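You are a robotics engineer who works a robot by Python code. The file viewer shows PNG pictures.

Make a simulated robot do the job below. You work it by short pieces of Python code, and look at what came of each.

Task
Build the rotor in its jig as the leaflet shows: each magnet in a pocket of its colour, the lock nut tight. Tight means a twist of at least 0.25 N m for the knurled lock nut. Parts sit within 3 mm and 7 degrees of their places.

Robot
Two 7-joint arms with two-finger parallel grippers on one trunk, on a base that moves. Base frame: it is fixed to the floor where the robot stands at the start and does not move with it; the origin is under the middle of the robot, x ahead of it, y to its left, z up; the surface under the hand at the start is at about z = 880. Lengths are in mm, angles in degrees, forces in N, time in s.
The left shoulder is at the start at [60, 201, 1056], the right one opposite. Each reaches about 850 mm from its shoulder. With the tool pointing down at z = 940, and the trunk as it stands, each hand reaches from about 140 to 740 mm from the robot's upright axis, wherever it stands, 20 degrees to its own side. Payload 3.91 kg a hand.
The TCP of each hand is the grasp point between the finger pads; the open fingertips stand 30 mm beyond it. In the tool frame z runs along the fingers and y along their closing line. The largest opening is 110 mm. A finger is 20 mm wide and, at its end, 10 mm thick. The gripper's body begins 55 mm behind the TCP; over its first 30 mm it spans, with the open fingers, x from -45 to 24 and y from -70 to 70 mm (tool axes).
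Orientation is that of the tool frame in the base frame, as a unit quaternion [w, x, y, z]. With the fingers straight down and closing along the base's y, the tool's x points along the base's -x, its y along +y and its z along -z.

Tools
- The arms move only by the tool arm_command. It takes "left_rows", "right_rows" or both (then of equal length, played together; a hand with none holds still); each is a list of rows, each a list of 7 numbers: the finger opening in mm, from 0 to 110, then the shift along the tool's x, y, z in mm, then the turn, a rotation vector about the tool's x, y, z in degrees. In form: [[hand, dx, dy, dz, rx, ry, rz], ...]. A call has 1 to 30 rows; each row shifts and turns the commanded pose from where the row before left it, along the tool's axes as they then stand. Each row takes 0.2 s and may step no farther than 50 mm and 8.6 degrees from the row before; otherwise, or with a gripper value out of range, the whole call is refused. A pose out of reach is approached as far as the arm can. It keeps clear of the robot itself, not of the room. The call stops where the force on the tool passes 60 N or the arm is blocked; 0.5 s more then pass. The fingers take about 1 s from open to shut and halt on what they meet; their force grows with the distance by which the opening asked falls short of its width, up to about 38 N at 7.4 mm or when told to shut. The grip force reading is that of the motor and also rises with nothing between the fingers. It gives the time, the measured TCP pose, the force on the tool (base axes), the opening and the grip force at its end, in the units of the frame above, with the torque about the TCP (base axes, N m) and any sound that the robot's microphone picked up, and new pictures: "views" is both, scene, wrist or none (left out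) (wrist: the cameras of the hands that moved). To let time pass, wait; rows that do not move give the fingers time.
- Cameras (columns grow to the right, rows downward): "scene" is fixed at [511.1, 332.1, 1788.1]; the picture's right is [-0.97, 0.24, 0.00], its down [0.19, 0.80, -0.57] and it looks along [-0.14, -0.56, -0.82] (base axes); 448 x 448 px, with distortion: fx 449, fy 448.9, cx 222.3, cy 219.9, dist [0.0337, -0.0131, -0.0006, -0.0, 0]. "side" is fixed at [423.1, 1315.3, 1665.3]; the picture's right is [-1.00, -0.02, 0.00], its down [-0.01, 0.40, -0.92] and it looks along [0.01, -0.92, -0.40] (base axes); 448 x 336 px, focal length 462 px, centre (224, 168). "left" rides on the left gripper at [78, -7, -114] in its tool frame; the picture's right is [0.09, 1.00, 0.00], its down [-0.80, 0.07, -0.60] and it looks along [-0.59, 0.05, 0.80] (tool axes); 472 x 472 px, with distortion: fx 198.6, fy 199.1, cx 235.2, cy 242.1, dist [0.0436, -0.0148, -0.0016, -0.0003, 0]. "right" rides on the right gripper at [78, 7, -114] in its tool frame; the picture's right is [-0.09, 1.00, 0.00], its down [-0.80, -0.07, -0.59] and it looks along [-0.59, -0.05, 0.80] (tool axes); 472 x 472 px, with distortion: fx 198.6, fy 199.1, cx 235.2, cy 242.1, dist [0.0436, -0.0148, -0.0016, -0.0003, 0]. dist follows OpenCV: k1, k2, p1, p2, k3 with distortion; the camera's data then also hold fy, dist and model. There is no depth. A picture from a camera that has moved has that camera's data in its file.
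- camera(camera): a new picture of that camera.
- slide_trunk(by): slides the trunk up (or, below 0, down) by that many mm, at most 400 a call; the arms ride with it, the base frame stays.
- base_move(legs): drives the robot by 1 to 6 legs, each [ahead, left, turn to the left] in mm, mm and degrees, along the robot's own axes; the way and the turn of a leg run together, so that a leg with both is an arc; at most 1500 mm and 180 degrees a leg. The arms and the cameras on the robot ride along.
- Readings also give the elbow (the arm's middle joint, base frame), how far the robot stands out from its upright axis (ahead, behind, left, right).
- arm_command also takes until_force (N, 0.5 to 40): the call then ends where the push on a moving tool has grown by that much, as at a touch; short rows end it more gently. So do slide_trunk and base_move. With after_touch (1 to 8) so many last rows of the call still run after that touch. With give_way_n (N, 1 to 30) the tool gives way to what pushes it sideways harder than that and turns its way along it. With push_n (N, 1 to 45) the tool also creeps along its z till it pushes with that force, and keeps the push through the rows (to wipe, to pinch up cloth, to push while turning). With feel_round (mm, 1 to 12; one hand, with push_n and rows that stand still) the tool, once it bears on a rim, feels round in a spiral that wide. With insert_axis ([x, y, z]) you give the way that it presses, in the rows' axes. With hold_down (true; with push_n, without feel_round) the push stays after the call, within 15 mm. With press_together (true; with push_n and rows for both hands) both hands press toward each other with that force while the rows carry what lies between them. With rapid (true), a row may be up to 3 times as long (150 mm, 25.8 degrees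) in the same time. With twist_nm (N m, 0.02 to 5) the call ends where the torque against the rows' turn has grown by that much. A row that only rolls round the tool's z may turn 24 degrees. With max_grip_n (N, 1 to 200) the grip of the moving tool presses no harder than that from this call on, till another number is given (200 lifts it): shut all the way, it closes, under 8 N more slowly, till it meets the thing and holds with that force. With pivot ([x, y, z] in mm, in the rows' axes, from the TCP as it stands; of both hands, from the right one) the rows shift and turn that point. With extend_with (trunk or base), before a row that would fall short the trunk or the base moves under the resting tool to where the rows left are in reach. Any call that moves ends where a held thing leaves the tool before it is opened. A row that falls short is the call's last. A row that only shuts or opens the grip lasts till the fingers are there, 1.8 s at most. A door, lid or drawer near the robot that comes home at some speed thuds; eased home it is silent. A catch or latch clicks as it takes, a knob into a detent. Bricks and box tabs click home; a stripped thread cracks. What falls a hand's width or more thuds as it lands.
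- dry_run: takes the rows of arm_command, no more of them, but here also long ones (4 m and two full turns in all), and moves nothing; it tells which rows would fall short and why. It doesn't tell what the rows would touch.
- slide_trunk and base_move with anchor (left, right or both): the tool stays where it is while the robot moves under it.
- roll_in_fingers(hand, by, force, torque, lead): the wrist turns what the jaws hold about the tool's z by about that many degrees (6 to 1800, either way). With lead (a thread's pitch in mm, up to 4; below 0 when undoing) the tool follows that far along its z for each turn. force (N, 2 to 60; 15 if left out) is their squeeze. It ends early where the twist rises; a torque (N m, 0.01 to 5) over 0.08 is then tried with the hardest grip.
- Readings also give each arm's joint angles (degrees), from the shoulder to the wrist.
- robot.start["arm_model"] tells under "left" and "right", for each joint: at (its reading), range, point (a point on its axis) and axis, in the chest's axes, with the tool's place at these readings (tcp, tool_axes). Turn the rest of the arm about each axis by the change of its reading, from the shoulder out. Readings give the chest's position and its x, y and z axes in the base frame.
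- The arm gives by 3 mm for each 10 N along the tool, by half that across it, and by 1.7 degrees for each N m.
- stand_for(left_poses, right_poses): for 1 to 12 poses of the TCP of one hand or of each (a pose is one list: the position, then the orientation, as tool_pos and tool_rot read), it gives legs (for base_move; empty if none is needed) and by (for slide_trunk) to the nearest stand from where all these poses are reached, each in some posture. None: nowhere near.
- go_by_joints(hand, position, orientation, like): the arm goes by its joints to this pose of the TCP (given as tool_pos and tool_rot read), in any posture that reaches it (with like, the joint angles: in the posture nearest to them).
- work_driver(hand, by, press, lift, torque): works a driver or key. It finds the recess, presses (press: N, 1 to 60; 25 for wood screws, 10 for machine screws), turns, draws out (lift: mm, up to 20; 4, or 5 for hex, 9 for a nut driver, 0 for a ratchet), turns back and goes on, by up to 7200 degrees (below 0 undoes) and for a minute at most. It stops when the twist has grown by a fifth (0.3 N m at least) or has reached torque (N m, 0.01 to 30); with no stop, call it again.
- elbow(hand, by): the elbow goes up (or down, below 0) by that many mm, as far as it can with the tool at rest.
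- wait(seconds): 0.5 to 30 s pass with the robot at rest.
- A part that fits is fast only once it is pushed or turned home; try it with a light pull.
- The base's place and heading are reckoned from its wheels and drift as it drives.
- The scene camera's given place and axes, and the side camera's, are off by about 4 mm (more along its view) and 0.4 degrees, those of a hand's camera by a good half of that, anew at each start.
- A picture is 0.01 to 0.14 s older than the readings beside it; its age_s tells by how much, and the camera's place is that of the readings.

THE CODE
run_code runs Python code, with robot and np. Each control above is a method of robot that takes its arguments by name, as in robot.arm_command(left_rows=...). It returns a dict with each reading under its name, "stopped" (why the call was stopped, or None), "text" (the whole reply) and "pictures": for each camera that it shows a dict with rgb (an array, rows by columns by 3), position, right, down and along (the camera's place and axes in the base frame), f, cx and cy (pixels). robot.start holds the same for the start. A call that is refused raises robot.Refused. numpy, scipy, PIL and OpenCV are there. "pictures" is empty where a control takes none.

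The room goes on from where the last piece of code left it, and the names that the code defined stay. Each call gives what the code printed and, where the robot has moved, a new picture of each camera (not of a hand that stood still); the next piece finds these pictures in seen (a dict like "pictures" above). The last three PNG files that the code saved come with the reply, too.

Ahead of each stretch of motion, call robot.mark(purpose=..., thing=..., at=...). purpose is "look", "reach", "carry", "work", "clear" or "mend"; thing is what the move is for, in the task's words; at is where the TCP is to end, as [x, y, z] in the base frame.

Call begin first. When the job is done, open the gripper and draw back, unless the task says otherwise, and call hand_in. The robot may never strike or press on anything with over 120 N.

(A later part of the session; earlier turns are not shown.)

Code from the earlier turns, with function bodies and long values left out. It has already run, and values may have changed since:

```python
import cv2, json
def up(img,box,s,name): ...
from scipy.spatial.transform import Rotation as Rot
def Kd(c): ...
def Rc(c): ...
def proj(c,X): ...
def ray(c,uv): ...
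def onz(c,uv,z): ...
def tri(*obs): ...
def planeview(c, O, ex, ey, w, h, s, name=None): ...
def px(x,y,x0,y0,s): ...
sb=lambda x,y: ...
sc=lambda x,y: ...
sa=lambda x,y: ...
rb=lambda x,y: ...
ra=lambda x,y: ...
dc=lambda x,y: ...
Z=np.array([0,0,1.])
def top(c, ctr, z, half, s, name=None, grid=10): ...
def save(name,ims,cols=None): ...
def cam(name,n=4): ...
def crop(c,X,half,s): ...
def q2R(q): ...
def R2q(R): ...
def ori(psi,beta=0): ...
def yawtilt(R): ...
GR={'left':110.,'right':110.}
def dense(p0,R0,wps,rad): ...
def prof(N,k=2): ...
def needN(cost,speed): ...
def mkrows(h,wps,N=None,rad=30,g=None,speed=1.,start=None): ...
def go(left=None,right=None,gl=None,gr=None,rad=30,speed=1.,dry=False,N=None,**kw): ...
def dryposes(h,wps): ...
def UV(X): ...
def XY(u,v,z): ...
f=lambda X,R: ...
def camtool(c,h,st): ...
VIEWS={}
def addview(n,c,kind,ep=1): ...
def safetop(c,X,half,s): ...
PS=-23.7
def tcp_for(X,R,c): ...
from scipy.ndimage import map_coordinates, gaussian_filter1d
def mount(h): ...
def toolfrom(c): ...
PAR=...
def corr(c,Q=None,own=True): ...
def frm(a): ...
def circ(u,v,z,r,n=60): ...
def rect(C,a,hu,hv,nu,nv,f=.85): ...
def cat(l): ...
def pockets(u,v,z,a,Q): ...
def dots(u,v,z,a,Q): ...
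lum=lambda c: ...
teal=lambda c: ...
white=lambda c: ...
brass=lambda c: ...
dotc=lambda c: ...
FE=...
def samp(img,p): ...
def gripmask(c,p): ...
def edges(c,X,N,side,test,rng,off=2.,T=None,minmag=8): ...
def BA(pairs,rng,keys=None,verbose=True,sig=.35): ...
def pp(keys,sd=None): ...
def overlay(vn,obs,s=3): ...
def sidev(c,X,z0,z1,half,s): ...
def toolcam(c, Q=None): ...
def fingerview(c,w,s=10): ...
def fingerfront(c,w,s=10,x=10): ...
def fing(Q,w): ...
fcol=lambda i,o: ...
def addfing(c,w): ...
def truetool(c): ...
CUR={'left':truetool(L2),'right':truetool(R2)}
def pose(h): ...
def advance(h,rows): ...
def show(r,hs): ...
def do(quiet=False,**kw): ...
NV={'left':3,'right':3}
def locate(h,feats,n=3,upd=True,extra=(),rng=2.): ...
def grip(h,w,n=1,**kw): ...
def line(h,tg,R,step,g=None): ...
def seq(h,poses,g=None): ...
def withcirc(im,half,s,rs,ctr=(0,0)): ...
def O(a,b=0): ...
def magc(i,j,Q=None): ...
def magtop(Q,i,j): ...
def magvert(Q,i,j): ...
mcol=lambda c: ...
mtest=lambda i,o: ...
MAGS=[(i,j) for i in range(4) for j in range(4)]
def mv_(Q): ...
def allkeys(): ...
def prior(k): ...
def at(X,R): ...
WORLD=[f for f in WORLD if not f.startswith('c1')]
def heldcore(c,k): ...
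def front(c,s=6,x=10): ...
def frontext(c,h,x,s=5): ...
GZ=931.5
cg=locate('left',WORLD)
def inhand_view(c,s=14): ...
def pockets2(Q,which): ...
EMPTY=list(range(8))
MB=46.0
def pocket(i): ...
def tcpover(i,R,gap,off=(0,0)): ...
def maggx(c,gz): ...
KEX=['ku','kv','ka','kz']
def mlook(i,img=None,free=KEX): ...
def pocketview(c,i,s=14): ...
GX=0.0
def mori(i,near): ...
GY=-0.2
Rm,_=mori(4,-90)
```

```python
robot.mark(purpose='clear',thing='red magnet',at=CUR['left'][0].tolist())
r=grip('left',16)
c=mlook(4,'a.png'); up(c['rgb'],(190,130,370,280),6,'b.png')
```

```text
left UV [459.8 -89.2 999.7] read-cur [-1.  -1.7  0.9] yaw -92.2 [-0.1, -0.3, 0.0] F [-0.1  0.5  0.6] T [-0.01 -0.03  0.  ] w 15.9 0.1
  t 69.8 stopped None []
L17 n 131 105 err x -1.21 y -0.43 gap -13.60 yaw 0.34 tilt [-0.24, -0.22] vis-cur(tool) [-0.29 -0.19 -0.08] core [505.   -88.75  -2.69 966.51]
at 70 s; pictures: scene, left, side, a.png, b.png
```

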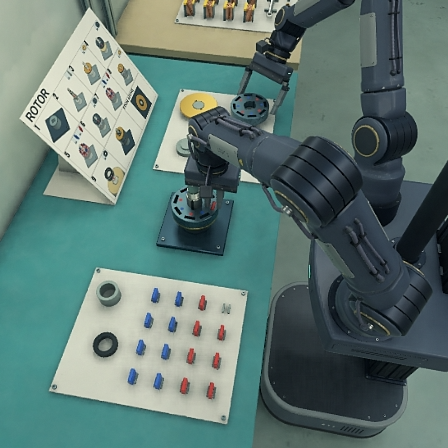

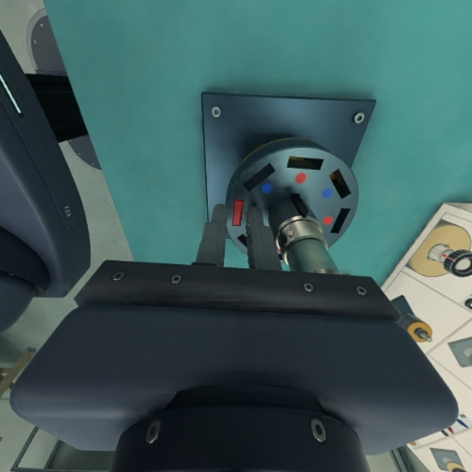

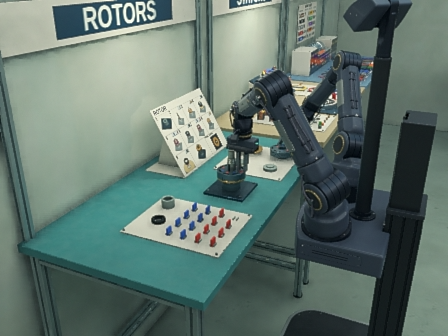

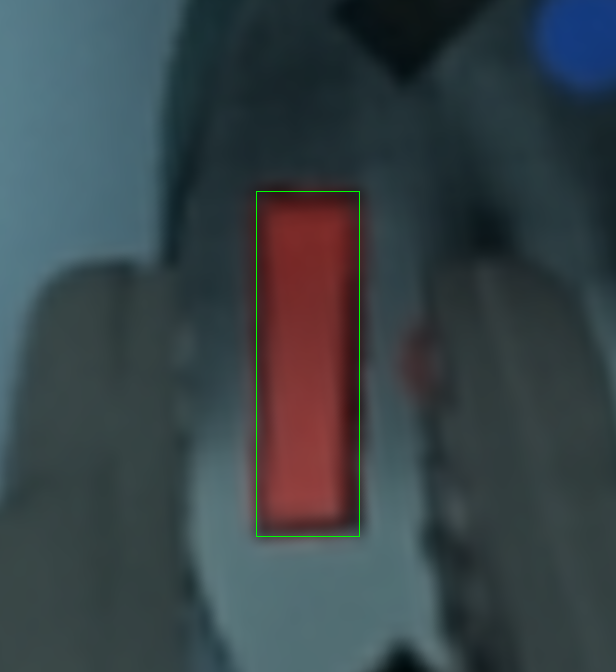

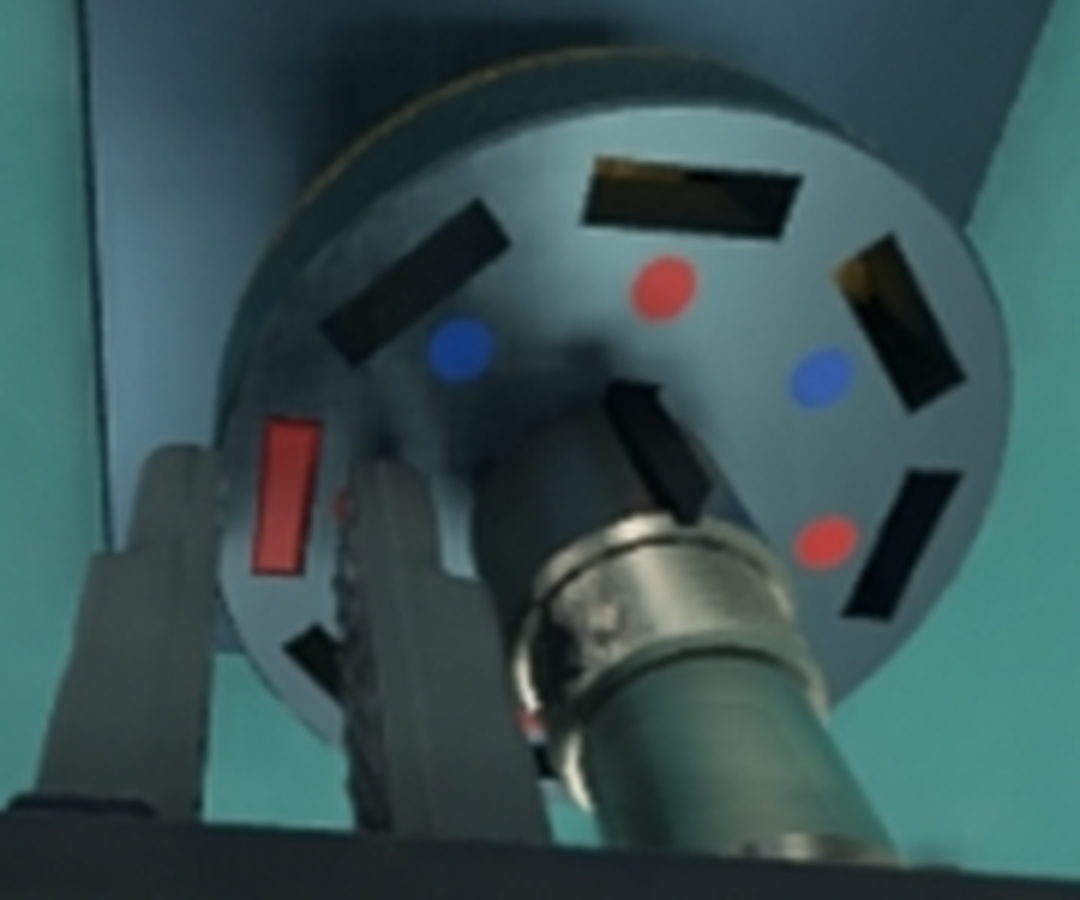

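```python
EMPTY.remove(4)
def prior(k):
    if k[:-1] in('scene','side'): return 5. if int(k[-1])<3 else .4
    if k[:-1] in('left','right'): return 2.3 if int(k[-1])<3 else .25
    if k[:2]=='ep': return 3. if int(k[-1])<2 else .3
    if k=='fz': return .3
    if k=='fy': return .3
    if '_' in k: return .7 if int(k[-1])<3 else .06
    return None
import inspect
SOFT={'ku':.3,'kv':.3,'kz':.12,'ka':.5}
def BA(pairs,rng,keys=None,verbose=True,sig=.35,mean=None):
    obs=[]
    for vn,fs in pairs.items():
        c=VIEWS[vn]
        for fn in fs:
            fun,side,test=FE[fn]
            try: o=fun(PAR)
            except ValueError: continue
            e=edges(c,o[0],o[1],side,test,rng,T=o[2] if len(o)>2 else None,off=1.5 if fn[-1] in'kd' else 2.)
            if e is not None and len(e[0])>=3: obs.append((vn,fn)+e)
    x0=np.array([PAR[k] for k in keys]); mean=mean or {}
    sg=np.array([mean[k][1] if k in mean else (prior(k) or 20.) for k in keys]); mu=np.array([mean[k][0] if k in mean else (0. if prior(k) else PAR[k]) for k in keys])
    vs=sorted({o[0] for o in obs}); fs=sorted({o[1] for o in obs})
    def res(x,split=False):
        Q=dict(PAR);Q.update(zip(keys,x)); F={f:FE[f][0](Q)[0] for f in fs}; out=[]
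        for v in vs:
            ob=[o for o in obs if o[0]==v]; pp=proj(corr(VIEWS[v],Q),np.vstack([F[o[1]][o[2]] for o in ob]))
            out.append(((pp-np.vstack([o[3] for o in ob]))*np.vstack([o[4] for o in ob])).sum(1))
        return out if split else np.concatenate(out)
    x=x0.copy()
    for it in range(3):
        r0=res(x); J=np.array([(res(x+1e-3*np.eye(len(x))[i])-r0)/1e-3 for i in range(len(x))]).T if it<2 else J
        dx=np.zeros(len(x))
        for j in range(8):
            w=1/(1+((r0+J@dx)/max(.3,rng/(2+j*2)))**2)/sig**2
            A=J.T@(J*w[:,None])+np.diag(1/sg**2); dx=-np.linalg.solve(A,J.T@(w*r0)+(x-mu)/sg**2)
        x+=dx
    PAR.update(zip(keys,map(float,x))); sd=dict(zip(keys,np.sqrt(np.diag(np.linalg.inv(A)))))
    if verbose: print({v:(len(r),round(float(1.48*np.median(np.abs(r))),2)) for v,r in zip(vs,res(x,True))})
    return obs,sd
def dots(u,v,z,a,Q,n=8): return cat([circ(u+Q['dr']*np.cos(np.radians(a+45*i)),v+Q['dr']*np.sin(np.radians(a+45*i)),z,Q['dd'],n) for i in range(8)])
FE['kd']=(lambda Q:dots(Q['ku'],Q['kv'],Q['kz'],Q['ka'],Q,16),'hand',lambda i,o:((i[:,0]>1.3*i[:,1])|(i[:,2]>1.3*i[:,1]))&(o[:,2]>1.1*o[:,0]))
def mfit(c,i,fs):
    nm=c['name']; ks=[f'{nm}_{j}' for j in range(6)]; mean={k:(KM[k],SOFT[k]) for k in KEX}
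    for k in ks: PAR[k]=0.
    for rg in(3,1.5): obs,sd=BA({nm:fs},rg,ks+KEX,verbose=False,mean=mean)
    p,R=truetool(c); b=p+R.apply([GX,GY,MB]); e=R.inv().apply(b-pocket(i)); y=yawtilt(R); ye=(y[0]-PS-(PAR['ka']+45*i-90)+90)%180-90
    c['obs']=obs; c['err']=np.array([e[0],e[1],-e[2],ye]); return c['err']
KM=dict(ku=504.96,kv=-88.73,ka=-2.66,kz=966.7)
for v in('L14','L15','L16','L17'):
    print(v,[mfit(VIEWS[v],4,WORLD+f).round(2) for f in(['kk','kd'],['kd'],['kd','kt'],['kk'])])
```

```text
L14 [array([ 0.94, -1.21,  4.69,  2.47]), array([ 0.97, -1.22,  4.69,  2.46]), array([ 1.  , -1.25,  4.83,  2.47]), array([ 0.88, -1.22,  4.72,  2.52])]
L15 [array([-0.63, -0.45,  1.86, -0.17]), array([-0.61, -0.48,  1.93, -0.14]), array([-0.57, -0.51,  2.12, -0.12]), array([-0.64, -0.46,  1.87, -0.21])]
L16 [array([ -0.93,  -0.38, -13.84,   0.34]), array([ -0.88,  -0.4 , -13.84,   0.31]), array([ -0.89,  -0.42, -13.67,   0.37]), array([ -0.99,  -0.35, -13.85,   0.37])]
L17 [array([ -1.21,  -0.6 , -13.65,   0.32]), array([ -1.17,  -0.64, -13.65,   0.29]), array([ -1.15,  -0.68, -13.5 ,   0.32]), array([ -1.27,  -0.56, -13.68,   0.37])]
at 70 s; pictures: none, as the robot has not moved
```

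```python
FIL={'left':CUR['left'],'right':CUR['right']}
def adv(T,rows):
    p,R=T
    for w in rows: p=p+R.apply(w[1:4]); R=R*Rot.from_rotvec(w[4:7],degrees=True)
    return p,R
def advance(h,rows): CUR[h]=adv(CUR[h],rows); FIL[h]=adv(FIL[h],rows)
def blend(h,al=.4):
    p,R=FIL[h]; q,Q=CUR[h]
    if np.linalg.norm(p-q)>3.5: al=1
    FIL[h]=(p+al*(q-p),R*Rot.from_rotvec(al*(R.inv()*Q).as_rotvec()))
FIL['left']=(CUR['left'][0]+XY(.3,.8,0),CUR['left'][1]*Rot.from_rotvec([.2,.2,.2],degrees=True))
def mlook(i,img=None,al=.4):
    nm='L'+str(NV['left']); NV['left']+=1; c=addview(nm,cam('left',3),'left'); sv=list(EMPTY)
    if i in EMPTY: EMPTY.remove(i)
    e=mfit(c,i,WORLD+['kk','kd']); EMPTY[:]=sv
    p,R=truetool(c); d=R.inv().apply(p-CUR['left'][0]); CUR['left']=(p,R); blend('left',al)
    for k in KEX: KM[k]+=(.8 if k=='ka' else .3)*(PAR[k]-KM[k])
    print(' ',nm,'n',sum(len(o[2]) for o in c['obs'] if o[1][0]=='k'),'err x %.2f y %.2f gap %.2f yaw %.2f'%tuple(e),'tilt',yawtilt(R)[1][:2].tolist(),'vis-cur',d.round(2),'core',np.round([PAR[k] for k in KEX],2))
    return c
def around(S_,G,Rr=62):
    # 2D way points from S_ (far) to near G round the shaft
    C=XY(PAR['ku'],PAR['kv'],0)[:2]; s=S_[:2]-C; g=G[:2]-C; aS=np.arctan2(s[1],s[0]); aG=np.arctan2(g[1],g[0]); d=(aG-aS+np.pi)%(2*np.pi)-np.pi
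    t=np.arccos(Rr/np.linalg.norm(s)); pts=[]
    if abs(d)>np.radians(70):
        a0=aS+np.sign(d)*min(t,abs(d)-np.radians(25)); a1=aS+d-np.sign(d)*np.radians(25); n=int(np.ceil(abs(a1-a0)/np.radians(40)))
        for a in np.linspace(a0,a1,n+1): pts.append(C+Rr*np.array([np.cos(a),np.sin(a)]))
    return pts
def clearance(h,rows):
    T=CUR[h]; C=XY(PAR['ku'],PAR['kv'],0); m=1e9
    for w in rows:
        for _ in range(4):
            T=adv(T,[[w[0]]+[x/4 for x in w[1:]]]); p,R=T; q=R.inv().apply(np.r_[C[:2],p[2]]-p)
            if p[2]-30<1043 and np.linalg.norm(q)<150: m=min(m,np.hypot(max(abs(q[0])-10,0),max(abs(q[1])-max(w[0],6)/2-16,0))-17)
    return round(m,1)
YAW={4:-90,0:-90,2:0,6:0,1:-45,5:-45,3:-135,7:-135}
def fetch(m,from_core=True,extra=None):
    global GX,MB
    CUR['left']=FIL['left']; p,R=CUR['left']; M=magc(*m); a0=yawtilt(R)[0]-PS; Rg=O(-89.83); G=np.r_[M[:2],GZ]
    name=('red' if m[0]<2 else 'blue')+' magnet'
    if from_core:
        pts=around(G,p,66)[::-1]; z=p[2]+20; wp=[(p+[0,0,20],R)]
        L=np.linalg.norm(G[:2]-p[:2])+60
        for k,q in enumerate(pts): wp.append((np.r_[q,z],O(a0+(-89.83-a0)*.1*(k+1))))
        wp+=[(np.r_[G[:2],GZ+58],Rg),(G,Rg)]; rad=[10]+[25]*len(pts)+[32]
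    else: wp=[(G+[0,0,25],Rg),(G,Rg)]; rad=5
    rows=mkrows('left',wp,rad=rad,g=lambda s:GR['left'] if s<.4 else 19,speed=.75)
    cl_=clearance('left',rows); assert cl_>1.5,cl_
    robot.mark(purpose='reach',thing=name,at=G.tolist())
    r=do(left_rows=rows,quiet=True); assert not r['stopped'],r['text']
    c=locate('left',WORLD); blend('left'); p,R=CUR['left']; e=R.inv().apply(G-p); print('  grasp err',e.round(2),'rows',len(rows),'clr',cl_); assert np.abs(e).max()<4
    e=np.where(np.abs(e)>.7,e*.8,0)
    r=do(left_rows=[[13.,*map(float,e),0,0,0],[0,0,0,0,0,0,0]] if e.any() else [[0,0,0,0,0,0,0]],quiet=True)
    if r['left_gripper_force']<30: r=do(left_rows=[[0,0,0,0,0,0,0]],quiet=True)
    c=locate('left',WORLD); blend('left'); gz=CUR['left'][0][2]-PAR['mz']; g=maggx(c,gz); MB=gz+25.6
    gv=CUR['left'][1].inv().apply(M-CUR['left'][0])[0]; GX=float(np.median([g[0],g[1],gv]))
    print('  w',r['left_width'],r['left_gripper_force'],'gx',g,round(gv,2),'MB',round(MB,2)); assert 4.5<r['left_width']<7.5
    MAGS.remove(m); return name
def carry(i,name,gap=3.5):
    CUR['left']=FIL['left']; p,R=CUR['left']; Rm,a=mori(i,YAW[i]); tg=tcpover(i,Rm,gap,(GX,GY)); pts=around(p,tg); z=tg[2]+20
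    wp=[(p+[0,0,62],O(-89.83))]; n=len(pts)
    if not pts:
        d=p-tg; d[2]=0; d/=np.linalg.norm(d); pts=[(tg+45*d)[:2]]; n=1
    for k,q in enumerate(pts): wp.append((np.r_[q,z],O(a+(-89.83-a)*.08*(n-k))))
    wp+=[(np.r_[tg[:2],z],Rm),(tg,Rm)]
    rows=mkrows('left',wp,rad=[31]+[25]*n+[10],speed=.75); rows+=[[0,0,0,0,0,0,0]]*0
    cl_=clearance('left',rows); assert cl_>4,cl_
    robot.mark(purpose='carry',thing=name,at=tcpover(i,Rm,-14).tolist())
    r=do(left_rows=rows,quiet=True); assert not r['stopped'],r['text']; print('  carry rows',len(rows),'clr',cl_,'w',r['left_width'])
    return mlook(i)
nm=fetch((1,0)); c=carry(2,nm); save('a.png',[pocketview(c,2)])
```

```text
L18 n 135 vis UV [445.9 122.3 929.6] yaw -89.93 [-0.09, -0.04, 0.0] vis-cur [-0.6  0.4 -1.9] [-0.09 -0.04  0.1 ] own [-0.18  0.54  1.33  0.03  0.09 -0.04] sd [0.13 0.11 0.09]
  grasp err [-0.44  0.58 -1.9 ] rows 10 clr 3.1
L19 n 126 vis UV [445.9 122.3 931.5] yaw -89.94 [-0.05, 0.06, -0.0] vis-cur [-0.   0.   0.3] [0.04 0.11 0.01] own [ 0.51  0.33 -0.06 -0.    0.04 -0.02] sd [0.14 0.11 0.08]
  w 5.7 38.2 gx [-0.8  -1.25] -0.48 MB 46.61
  carry rows 19 clr 10.5 w 5.7
  L20 n 145 err x -1.64 y 1.53 gap 3.09 yaw -0.01 tilt [0.05, -0.39] vis-cur [-0.83  1.31  0.41] core [504.51 -88.96  -2.67 966.69]
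at 77 s; pictures: scene, left, side, a.png
```

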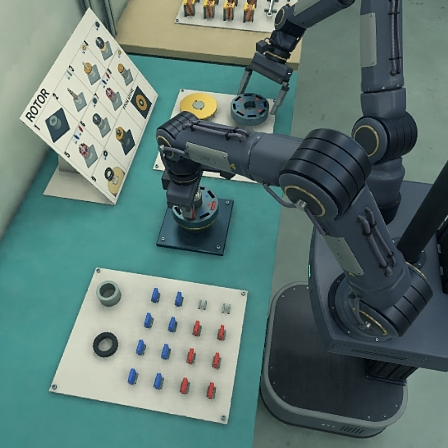

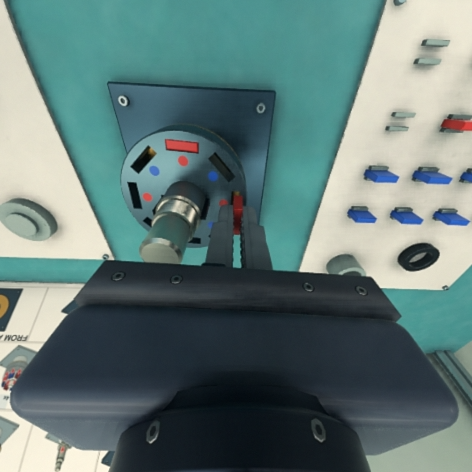

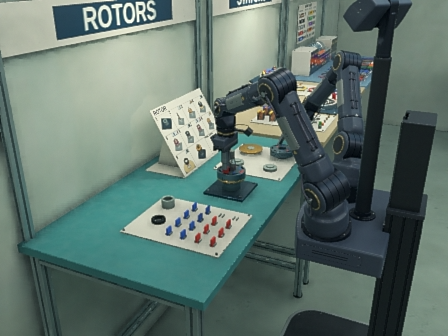

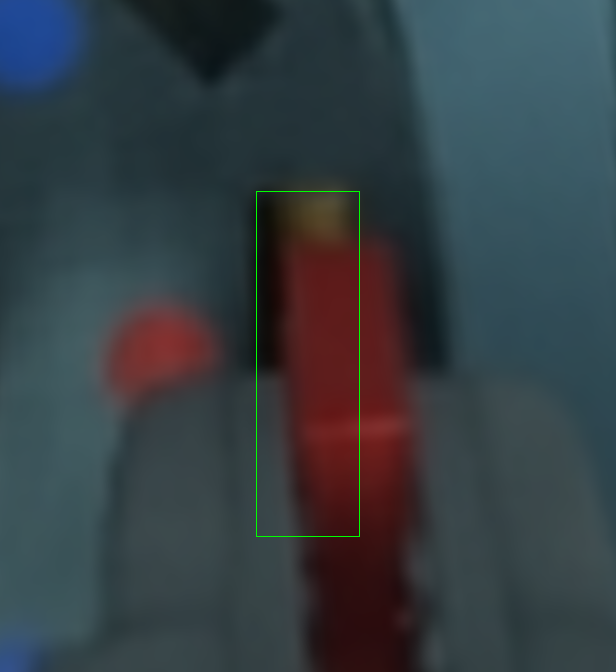

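```python
def maggy(c):
    tc=toolcam(c); ys=np.arange(-8,8,.05); zs=np.linspace(MB-10,MB-3,8)
    X=np.array([[GX+11.7,y,z] for y in ys for z in zs]); pr=samp(c['rgb'].astype(np.float32),proj(tc,X)).reshape(len(ys),len(zs),3).mean(1)
    mid=pr[(np.abs(ys)<1.5)].mean(0); s=pr[:,0]-pr[:,1] if mid[0]>mid[2] else pr[:,2]-.5*(pr[:,0]+pr[:,1])
    g=gaussian_filter1d(s,8,order=1); a=ys[np.where(ys<0,g,-9).argmax()]; b=ys[np.where(ys>0,g,9).argmin()]
    return round((a+b)/2,2),round(b-a,2)
print([(v,maggy(VIEWS[v])) for v in('L12','L13','L14','L15','L19','L20')])
def aim(i,gaps):
    Rm,_=mori(i,YAW[i]); R0=CUR['left'][1]; Rm=R0*Rot.from_rotvec((R0.inv()*Rm).as_rotvec()*[.5,.5,1])
    return seq('left',[(tcpover(i,Rm,g,(GX,GY)),Rm) for g in gaps])
GY=maggy(c)[0]
r=do(left_rows=aim(2,[1.5]),quiet=True); c=mlook(2); save('a.png',[pocketview(c,2)])
```

```text
[('L12', (np.float64(-0.2), np.float64(7.4))), ('L13', (np.float64(-0.08), np.float64(7.65))), ('L14', (np.float64(-0.1), np.float64(7.7))), ('L15', (np.float64(-0.1), np.float64(7.7))), ('L19', (np.float64(-0.0), np.float64(7.2))), ('L20', (np.float64(-0.03), np.float64(7.45)))]
  L21 n 125 err x 0.38 y -1.46 gap 1.19 yaw -0.06 tilt [0.08, 0.21] vis-cur [-0.05 -1.44  0.29] core [504.61 -88.99  -2.67 966.71]
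at 78 s; pictures: scene, side, a.png
```

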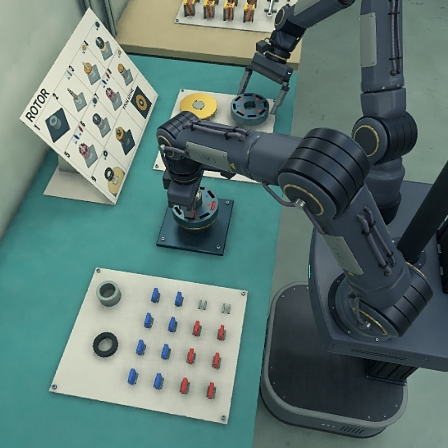

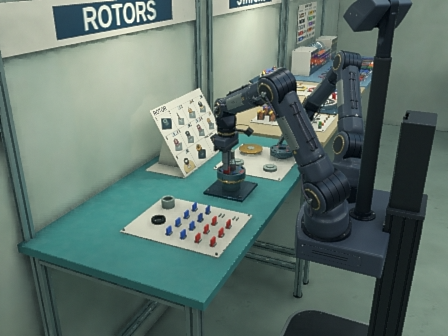

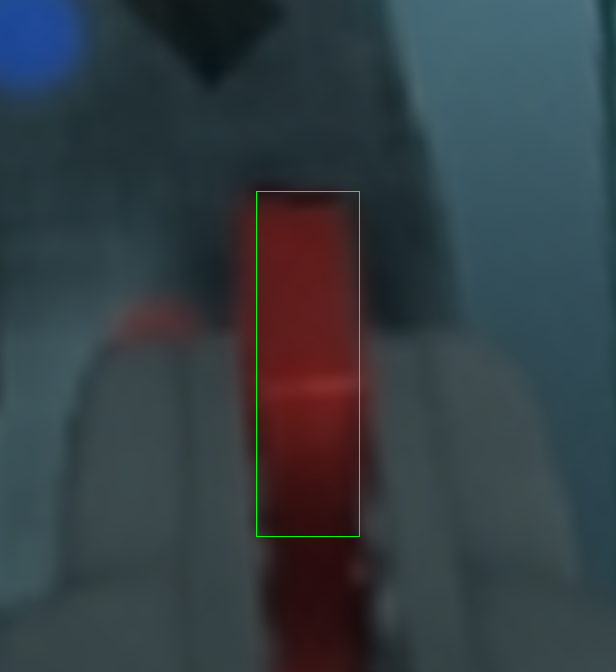

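```python
def insert(i,first=.8):
    r=do(left_rows=aim(i,[first,-.7,-2.2,-4.5,-8,-11.5,-(MB-32.2)]),until_force=4,quiet=True)
    print('  ins stopped:',(r['stopped'] or '')[:20],'F',r['left_wrist_force'],'t',r['t'])
    c=mlook(i,al=1 if r['stopped'] else .4); return r,c
r,c=insert(2); save('a.png',[pocketview(c,2)])
```

```text
ins stopped:  F [-0.1, 0.6, 0.4] t 79.6
  L22 n 121 err x -0.08 y -0.46 gap -12.51 yaw -0.05 tilt [0.1, 0.13] vis-cur [-0.03 -0.33 -1.91] core [504.55 -88.89  -2.69 966.71]
at 80 s; pictures: scene, left, side, a.png
```

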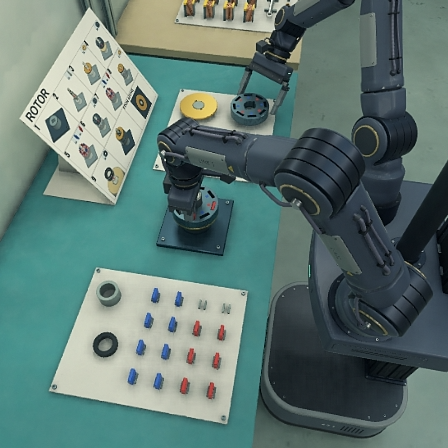

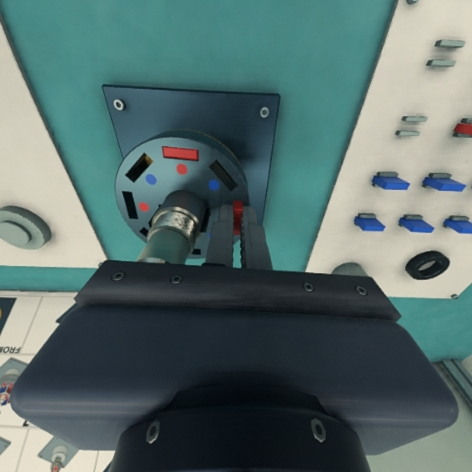

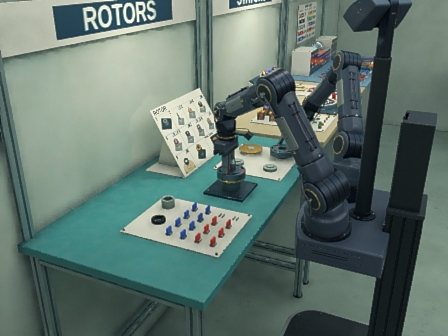

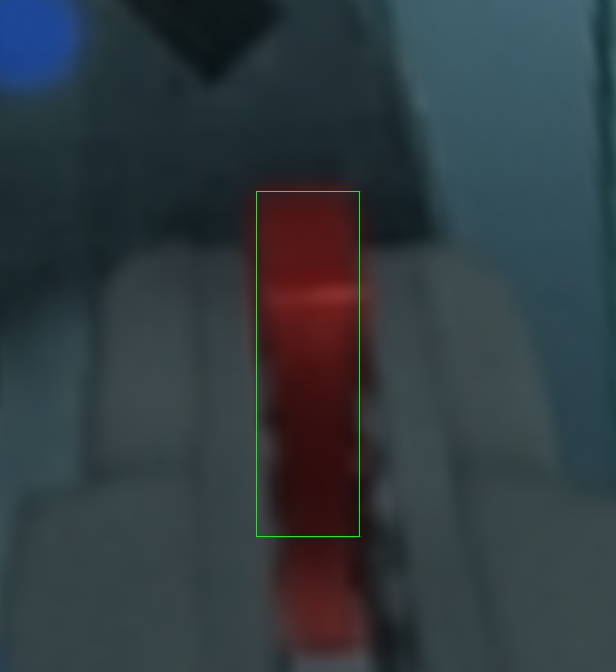

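```python
def release(i,name):
    robot.mark(purpose='clear',thing=name,at=CUR['left'][0].tolist())
    r=do(left_rows=[[15,0,0,0,0,0,0]],quiet=True); c=mlook(i); EMPTY.remove(i); return c
c=release(2,nm); ims=[pocketview(c,2)]
nm=fetch((0,1)); c=carry(0,nm); ims.append(pocketview(c,0))
print([x['age_s'] for x in c['_all']])
r=robot.wait(seconds=.5); c=mlook(0); print(r['t']); ims.append(pocketview(c,0))
save('a.png',ims)
```

```text
L23 n 127 err x 0.04 y -0.80 gap -13.18 yaw -0.13 tilt [-0.1, -0.23] vis-cur [ 0.33 -0.57  0.64] core [504.64 -89.    -2.59 966.75]
L24 n 120 vis UV [393.6 178.6 930.8] yaw -89.41 [0.06, -0.06, -0.0] vis-cur [-0.9 -1.  -0.7] [ 0.06 -0.06 -0.42] own [ 0.34  0.95 -0.34  0.07  0.07 -0.01] sd [0.15 0.14 0.11]
  grasp err [ 1.03  0.86 -0.67] rows 19 clr 3.2
L25 n 114 vis UV [394.6 180.4 931. ] yaw -89.39 [0.09, -0.03, -0.0] vis-cur [0.3 1.  0.2] [ 0.04  0.03 -0.01] own [ 0.43  0.03  0.2   0.05  0.06 -0.01] sd [0.15 0.14 0.11]
  w 6.1 38.3 gx [-0.75 -1.25] -0.78 MB 46.17
  carry rows 13 clr 7.4 w 6.1
  L26 n 111 err x 0.18 y -1.51 gap 4.63 yaw -0.09 tilt [-0.04, -0.15] vis-cur [ 0.44 -1.26 -1.1 ] core [504.93 -88.79  -2.71 966.72]
[0.051, 0.051, 0.051]
  L27 n 111 err x 0.19 y -1.45 gap 4.91 yaw -0.07 tilt [-0.04, -0.14] vis-cur [ 0.    0.07 -0.26] core [504.94 -88.8   -2.71 966.71]
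88.9
at 89 s; pictures: scene, left, side, a.png
```

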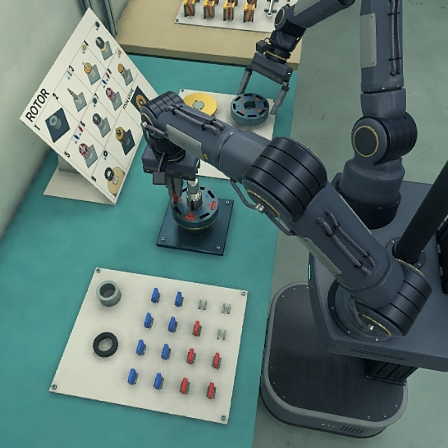

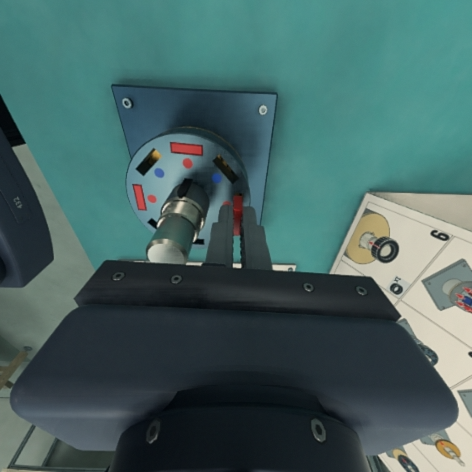

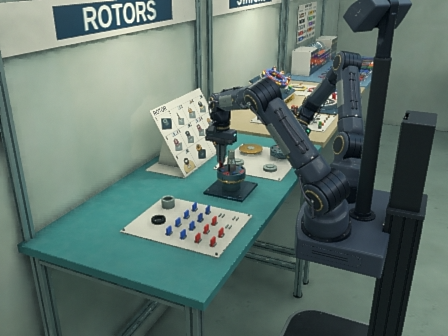

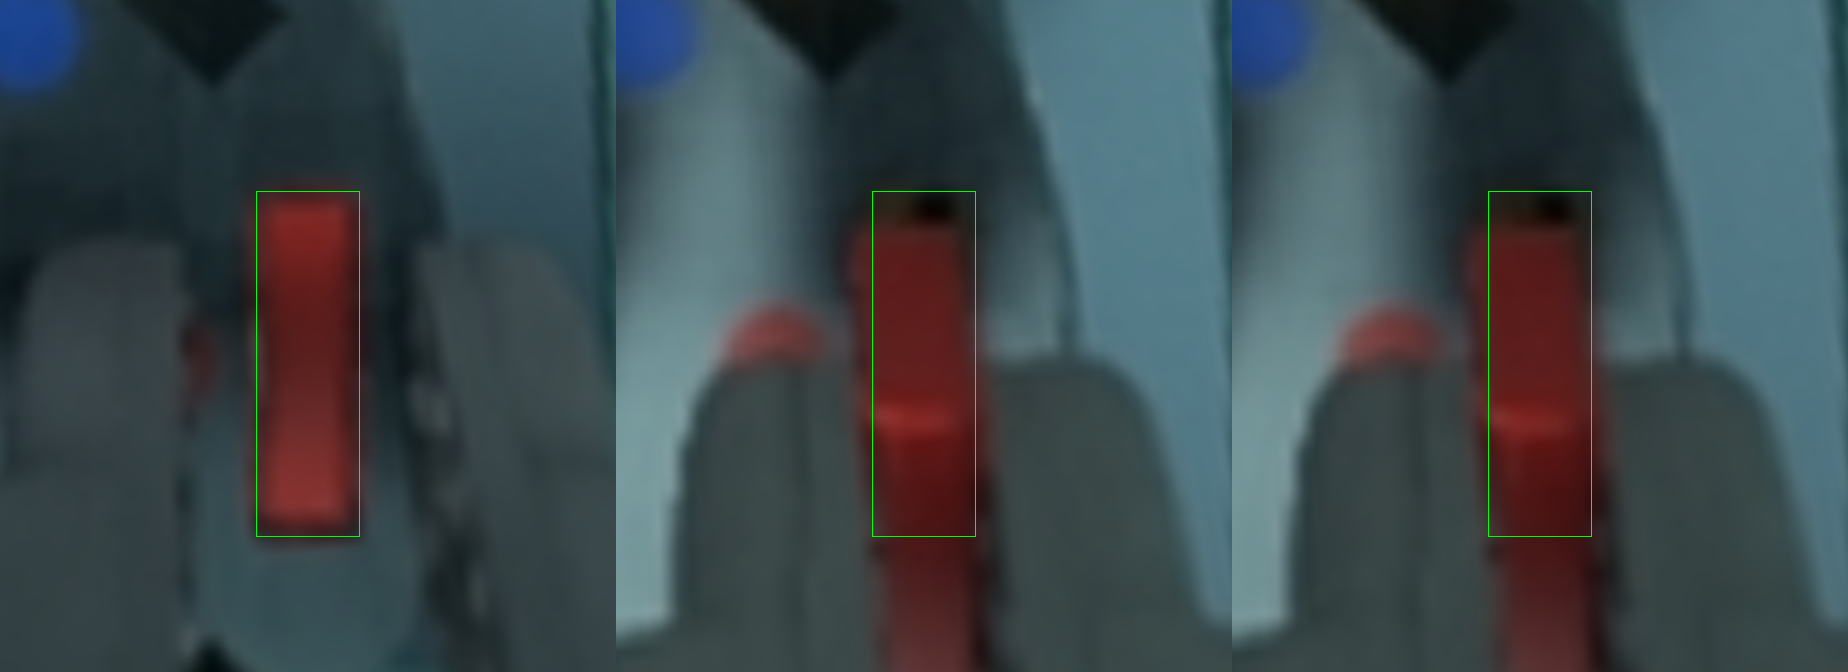

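```python
def soften(gain):
    p,R=CUR['left']; e=LASTERR; CUR['left']=(p-(1-gain)*R.apply([e[0],e[1],0]),R)
def place(i,name,c):
    global GY,LASTERR
    GY=float(np.clip(maggy(c)[0],-.4,.3)); LASTERR=c['err']
    for k in range(3):
        e=LASTERR; lim=(.7 if k==0 else 1.2)
        if np.abs(e[:2]).max()<lim and abs(e[3])<1.2 and e[2]<5: break
        soften(.7 if k==0 else .9); r=do(left_rows=aim(i,[1.9 if k==0 else max(1.3,min(e[2],1.9))]),quiet=True); c=mlook(i); LASTERR=c['err']
    soften(.85); r,c=insert(i)
    return (not r['stopped']) and c['err'][2]<-9,c
ok,c=place(0,nm,c); ims=[pocketview(c,0)]
if ok: c=release(0,nm); ims.append(pocketview(c,0))
save('a.png',ims)
```

```text
L28 n 113 err x 0.26 y 0.29 gap 1.81 yaw -0.07 tilt [-0.01, -0.15] vis-cur [0.31 0.45 0.1 ] core [505.08 -88.79  -2.74 966.69]
  ins stopped:  F [0.2, -0.4, -1.4] t 91.8
  L29 n 109 err x -0.39 y -0.16 gap -14.58 yaw -0.09 tilt [-0.06, -0.17] vis-cur [-0.32  0.18  0.6 ] core [505.45 -88.83  -2.67 966.7 ]
  L30 n 107 err x -0.88 y -0.39 gap -14.52 yaw 0.36 tilt [0.04, -0.12] vis-cur [-0.33 -0.31 -0.03] core [505.33 -88.67  -2.62 966.67]
at 93 s; pictures: scene, left, side, a.png
```

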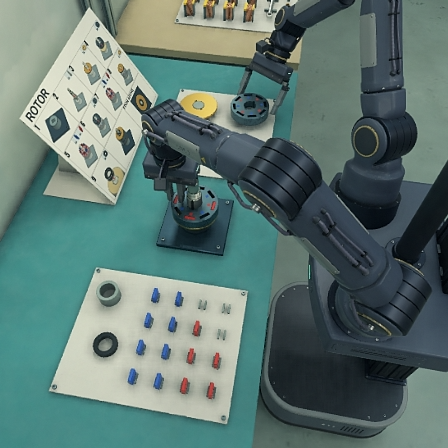

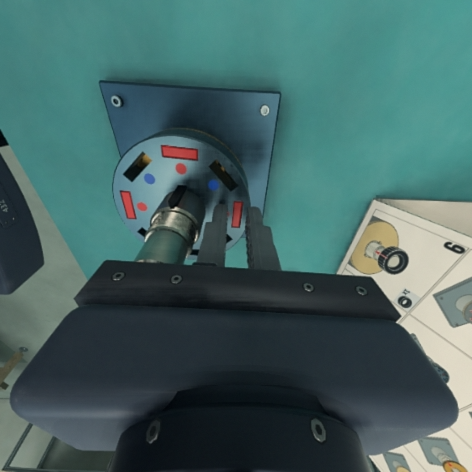

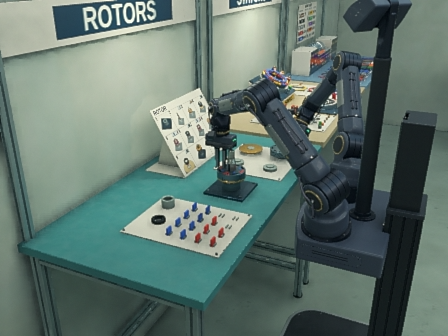

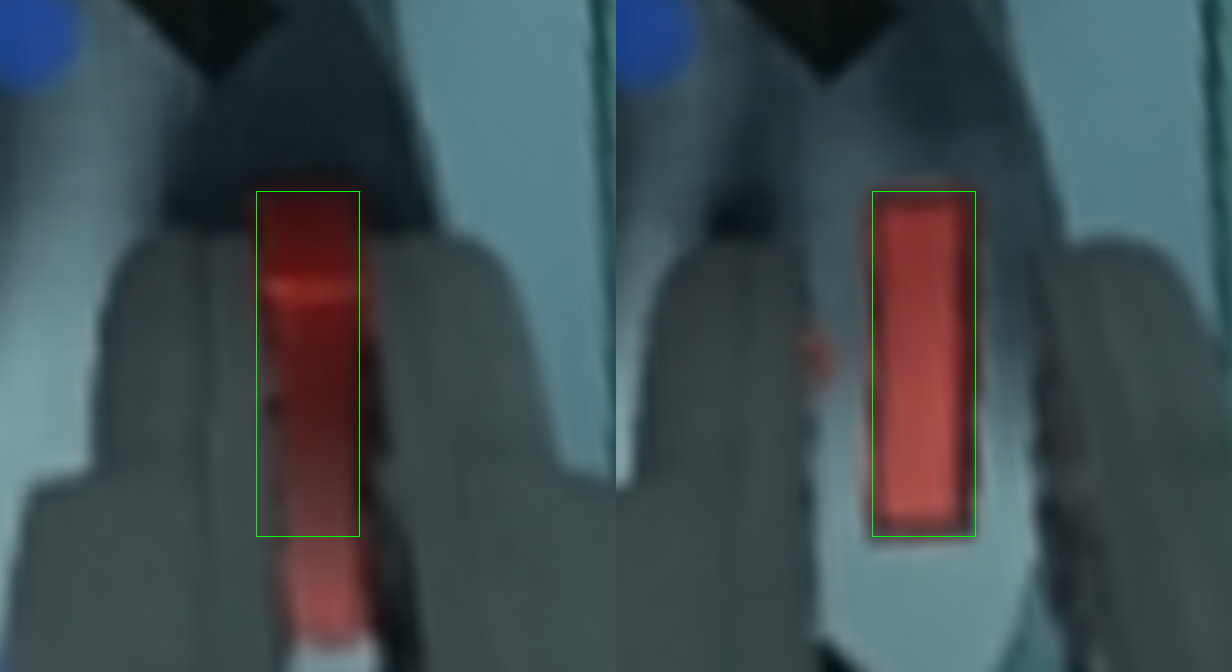

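```python
def cycle(m,i,from_core=True):
    global nm,c
    nm=fetch(m,from_core); c=carry(i,nm); ok,c=place(i,nm,c)
    if not ok: return False,pocketview(c,i,10)
    c=release(i,nm); return True,pocketview(c,i,10)
ok,im=cycle((1,1),6); print(ok); save('a.png',[im])
```

```text
L31 n 119 vis UV [447.  178.1 930.8] yaw -89.79 [0.22, 0.15, 0.0] vis-cur [ 0.7 -1.6 -0.7] [ 0.22  0.15 -0.04] own [ 0.88 -0.    0.07  0.02  0.02 -0.01] sd [0.14 0.13 0.08]
  grasp err [ 1.64 -0.68 -0.65] rows 13 clr 3.2
L32 n 114 vis UV [446.1 179.9 931.4] yaw -89.76 [-0.31, 0.27, -0.0] vis-cur [-1.   0.4  0.5] [-0.53  0.12 -0.03] own [ 0.28  0.4  -0.01  0.04  0.04 -0.03] sd [0.14 0.14 0.08]
  w 5.7 38.2 gx [ 0.1 -0.5] -0.2 MB 46.52
  carry rows 19 clr 4.8 w 5.7
  L33 n 104 err x 0.02 y 0.07 gap 5.40 yaw -0.20 tilt [0.05, 0.06] vis-cur [ 0.49 -0.43 -1.92] core [504.75 -89.19  -2.59 966.7 ]
  L34 n 102 err x -1.30 y 0.33 gap 1.50 yaw 0.42 tilt [-0.02, 0.13] vis-cur [-1.24  0.2   0.42] core [504.69 -89.28  -2.71 966.68]
  L35 n 101 err x -0.34 y -0.11 gap 0.95 yaw -0.11 tilt [-0.07, -0.41] vis-cur [ 0.09 -0.05  0.54] core [504.64 -89.17  -2.68 966.68]
  ins stopped:  F [0.9, -2.7, 0.2] t 103.5
  L36 n 96 err x 0.03 y 0.46 gap -13.31 yaw -0.10 tilt [0.08, 0.05] vis-cur [-0.11  0.36 -1.02] core [504.56 -89.34  -2.65 966.69]
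  L37 n 110 err x 0.52 y 1.66 gap -14.14 yaw -0.04 tilt [0.13, 0.15] vis-cur [0.47 1.45 0.78] core [504.58 -89.12  -2.72 966.74]
True
at 104 s; pictures: scene, left, side, a.png
```

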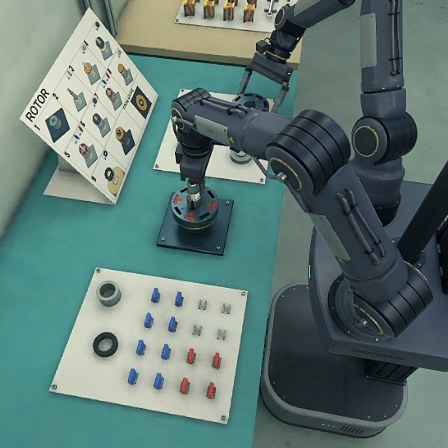

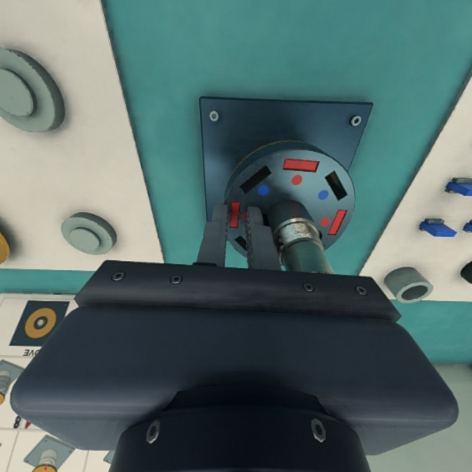

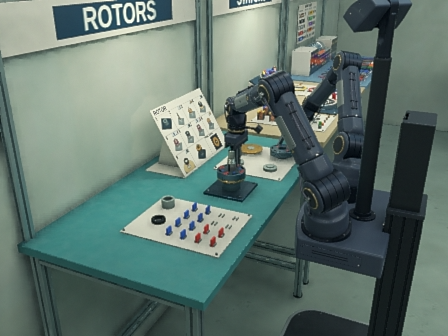

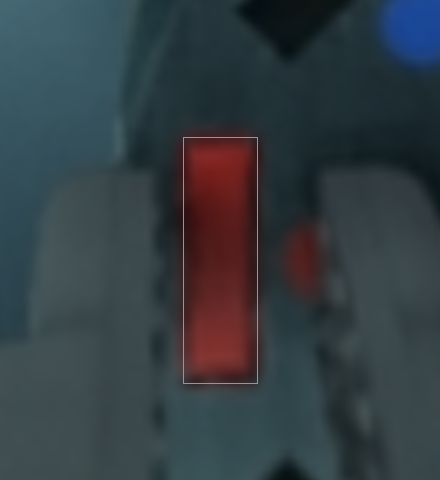

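```python
around.__defaults__=(68,)
ims=[]
for m,i in(((2,0),1),((3,0),3)):
    ok,im=cycle(m,i); ims.append(im); print(ok)
    if not ok: break
save('a.png',ims)
```

```text
L38 n 86 vis UV [497.6 120.9 932. ] yaw -89.73 [0.25, 0.03, 0.0] vis-cur [-0.8 -1.1  0.5] [ 0.25  0.03 -0.1 ] own [ 0.62  1.26  1.32 -0.01 -0.02 -0.02] sd [0.14 0.13 0.1 ]
  grasp err [1.14 0.81 0.54] rows 19 clr 2.5
L39 n 84 vis UV [497.8 122.1 932.2] yaw -89.72 [-0.02, 0.13, -0.0] vis-cur [-0.4  0.3  0.2] [-0.27  0.1  -0.01] own [ 0.85 -0.96  0.88 -0.06 -0.01 -0.04] sd [0.15 0.13 0.1 ]
  w 5.7 38.1 gx [-0.3 -0.8] -0.15 MB 47.35
  carry rows 12 clr 12.9 w 5.7
  L40 n 104 err x 0.82 y -0.51 gap 3.81 yaw -0.09 tilt [0.07, -0.22] vis-cur [ 0.97 -0.16 -0.27] core [504.82 -88.97  -2.69 966.69]
  L41 n 111 err x 0.19 y 0.44 gap 2.12 yaw -0.18 tilt [0.09, -0.21] vis-cur [ 0.36  0.57 -0.21] core [504.84 -88.86  -2.69 966.69]
  ins stopped:  F [0.1, -0.1, 0.2] t 114.3
  L42 n 104 err x -0.83 y -0.21 gap -15.12 yaw 0.30 tilt [-0.27, 0.27] vis-cur [-0.96 -0.4  -0.06] core [504.78 -88.81  -2.65 966.71]
  L43 n 102 err x -0.89 y -0.55 gap -14.88 yaw 0.32 tilt [-0.26, 0.35] vis-cur [-0.11 -0.33 -0.24] core [504.78 -88.8   -2.67 966.71]
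True
L44 n 69 vis UV [549.8 123.  930.6] yaw -89.57 [0.06, 0.02, 0.0] vis-cur [-0.4  0.8 -0.9] [ 0.06  0.02 -0.26] own [ 0.36  0.76 -0.56 -0.03  0.02 -0.06] sd [0.12 0.15 0.12]
  grasp err [-0.84  0.42 -0.89] rows 12 clr 2.8
L45 n 59 vis UV [550.5 122.5 932.2] yaw -89.68 [0.17, 0.11, 0.0] vis-cur [0.7 0.1 0.9] [0.12 0.1  0.11] own [ 0.46  0.49 -1.13 -0.03  0.01  0.04] sd [0.13 0.16 0.12]
  w 5.9 38.0 gx [-0.3  -0.85] -0.35 MB 47.35
  carry rows 13 clr 13.4 w 5.9
  L46 n 96 err x -1.15 y -0.61 gap 3.05 yaw -0.01 tilt [-0.34, -0.0] vis-cur [-1.12 -0.59  0.44] core [504.99 -89.06  -2.72 966.73]
  L47 n 93 err x 0.17 y 0.06 gap 2.48 yaw -0.09 tilt [-0.31, -0.09] vis-cur [ 0.22 -0.08 -0.56] core [505.01 -89.01  -2.63 966.71]
  ins stopped:  F [-0.8, 1.1, 0.7] t 124.6
  L48 n 87 err x 0.10 y 0.27 gap -14.29 yaw 0.03 tilt [0.32, 0.24] vis-cur [ 0.12  0.73 -0.89] core [505.19 -89.06  -2.75 966.73]
  L49 n 82 err x -0.24 y 0.41 gap -14.27 yaw -0.04 tilt [0.24, 0.11] vis-cur [-0.45  0.11 -0.04] core [505.11 -89.16  -2.67 966.75]
True
at 125 s; pictures: scene, left, side, a.png
```

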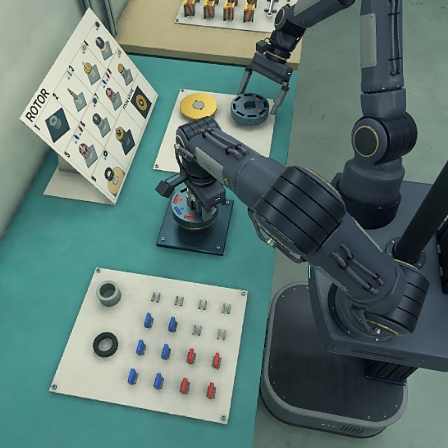

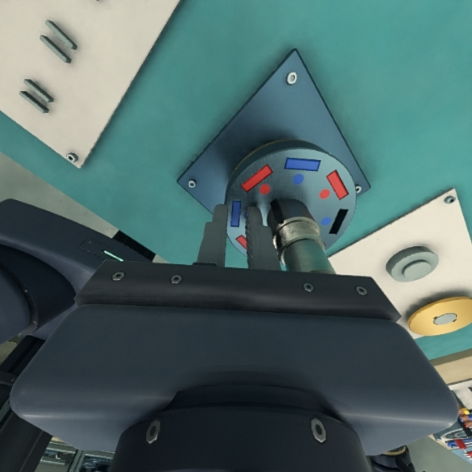

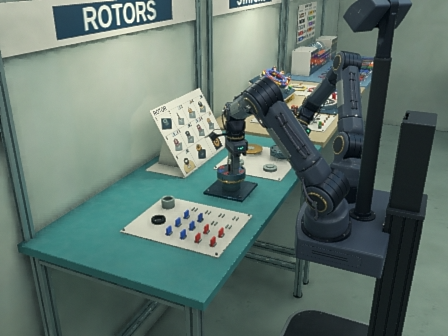

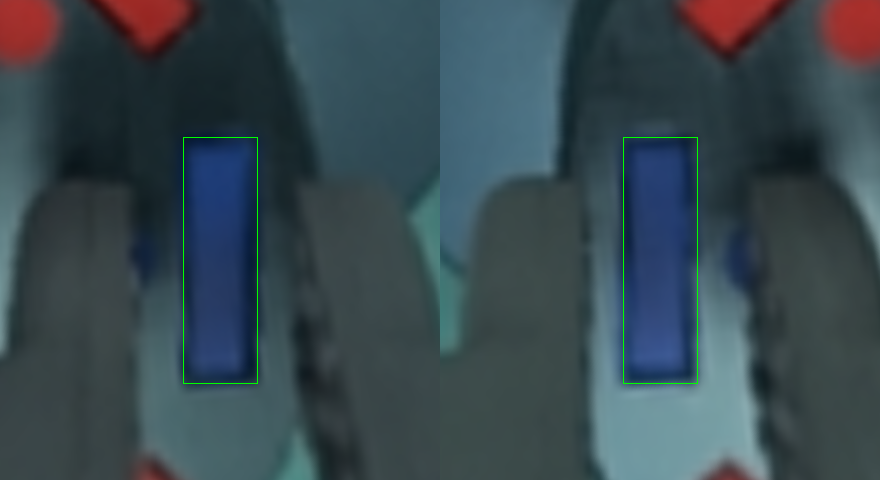

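```python
ims=[]
for m,i in(((2,1),5),((3,1),7)):
    ok,im=cycle(m,i); ims.append(im); print(ok)
    if not ok: break
save('a.png',ims); up(c['rgb'],(110,110,370,290),4.5,'b.png')
```

```text
L50 n 105 vis UV [498.4 179.8 931.2] yaw -90.07 [0.16, -0.17, -0.0] vis-cur [ 0.2 -0.1 -0.3] [ 0.16 -0.17  0.24] own [ 0.04  0.65 -0.7   0.02  0.1  -0.05] sd [0.11 0.12 0.09]
  grasp err [ 0.14 -0.23 -0.29] rows 13 clr 2.8
L51 n 98 vis UV [498.3 180.  931.7] yaw -90.07 [0.21, -0.13, -0.0] vis-cur [-0.1  0.2  0.5] [ 0.05  0.05 -0.  ] own [ 0.06  0.61 -0.63  0.03  0.1  -0.04] sd [0.11 0.12 0.08]
  w 5.8 37.8 gx [ 0.05 -0.5 ] -0.06 MB 46.87
Traceback (most recent call last):
  File "code54", line 4, in <module>
    ok,im=cycle(m,i); ims.append(im); print(ok)
          ~~~~~^^^^^
  File "code52", line 4, in cycle
    nm=fetch(m,from_core); c=carry(i,nm); ok,c=place(i,nm,c)
                             ~~~~~^^^^^^
  File "code47", line 67, in carry
    cl_=clearance('left',rows); assert cl_>4,cl_
                                       ^^^^^
AssertionError: 2.1
at 129 s; pictures: scene, left, side
```

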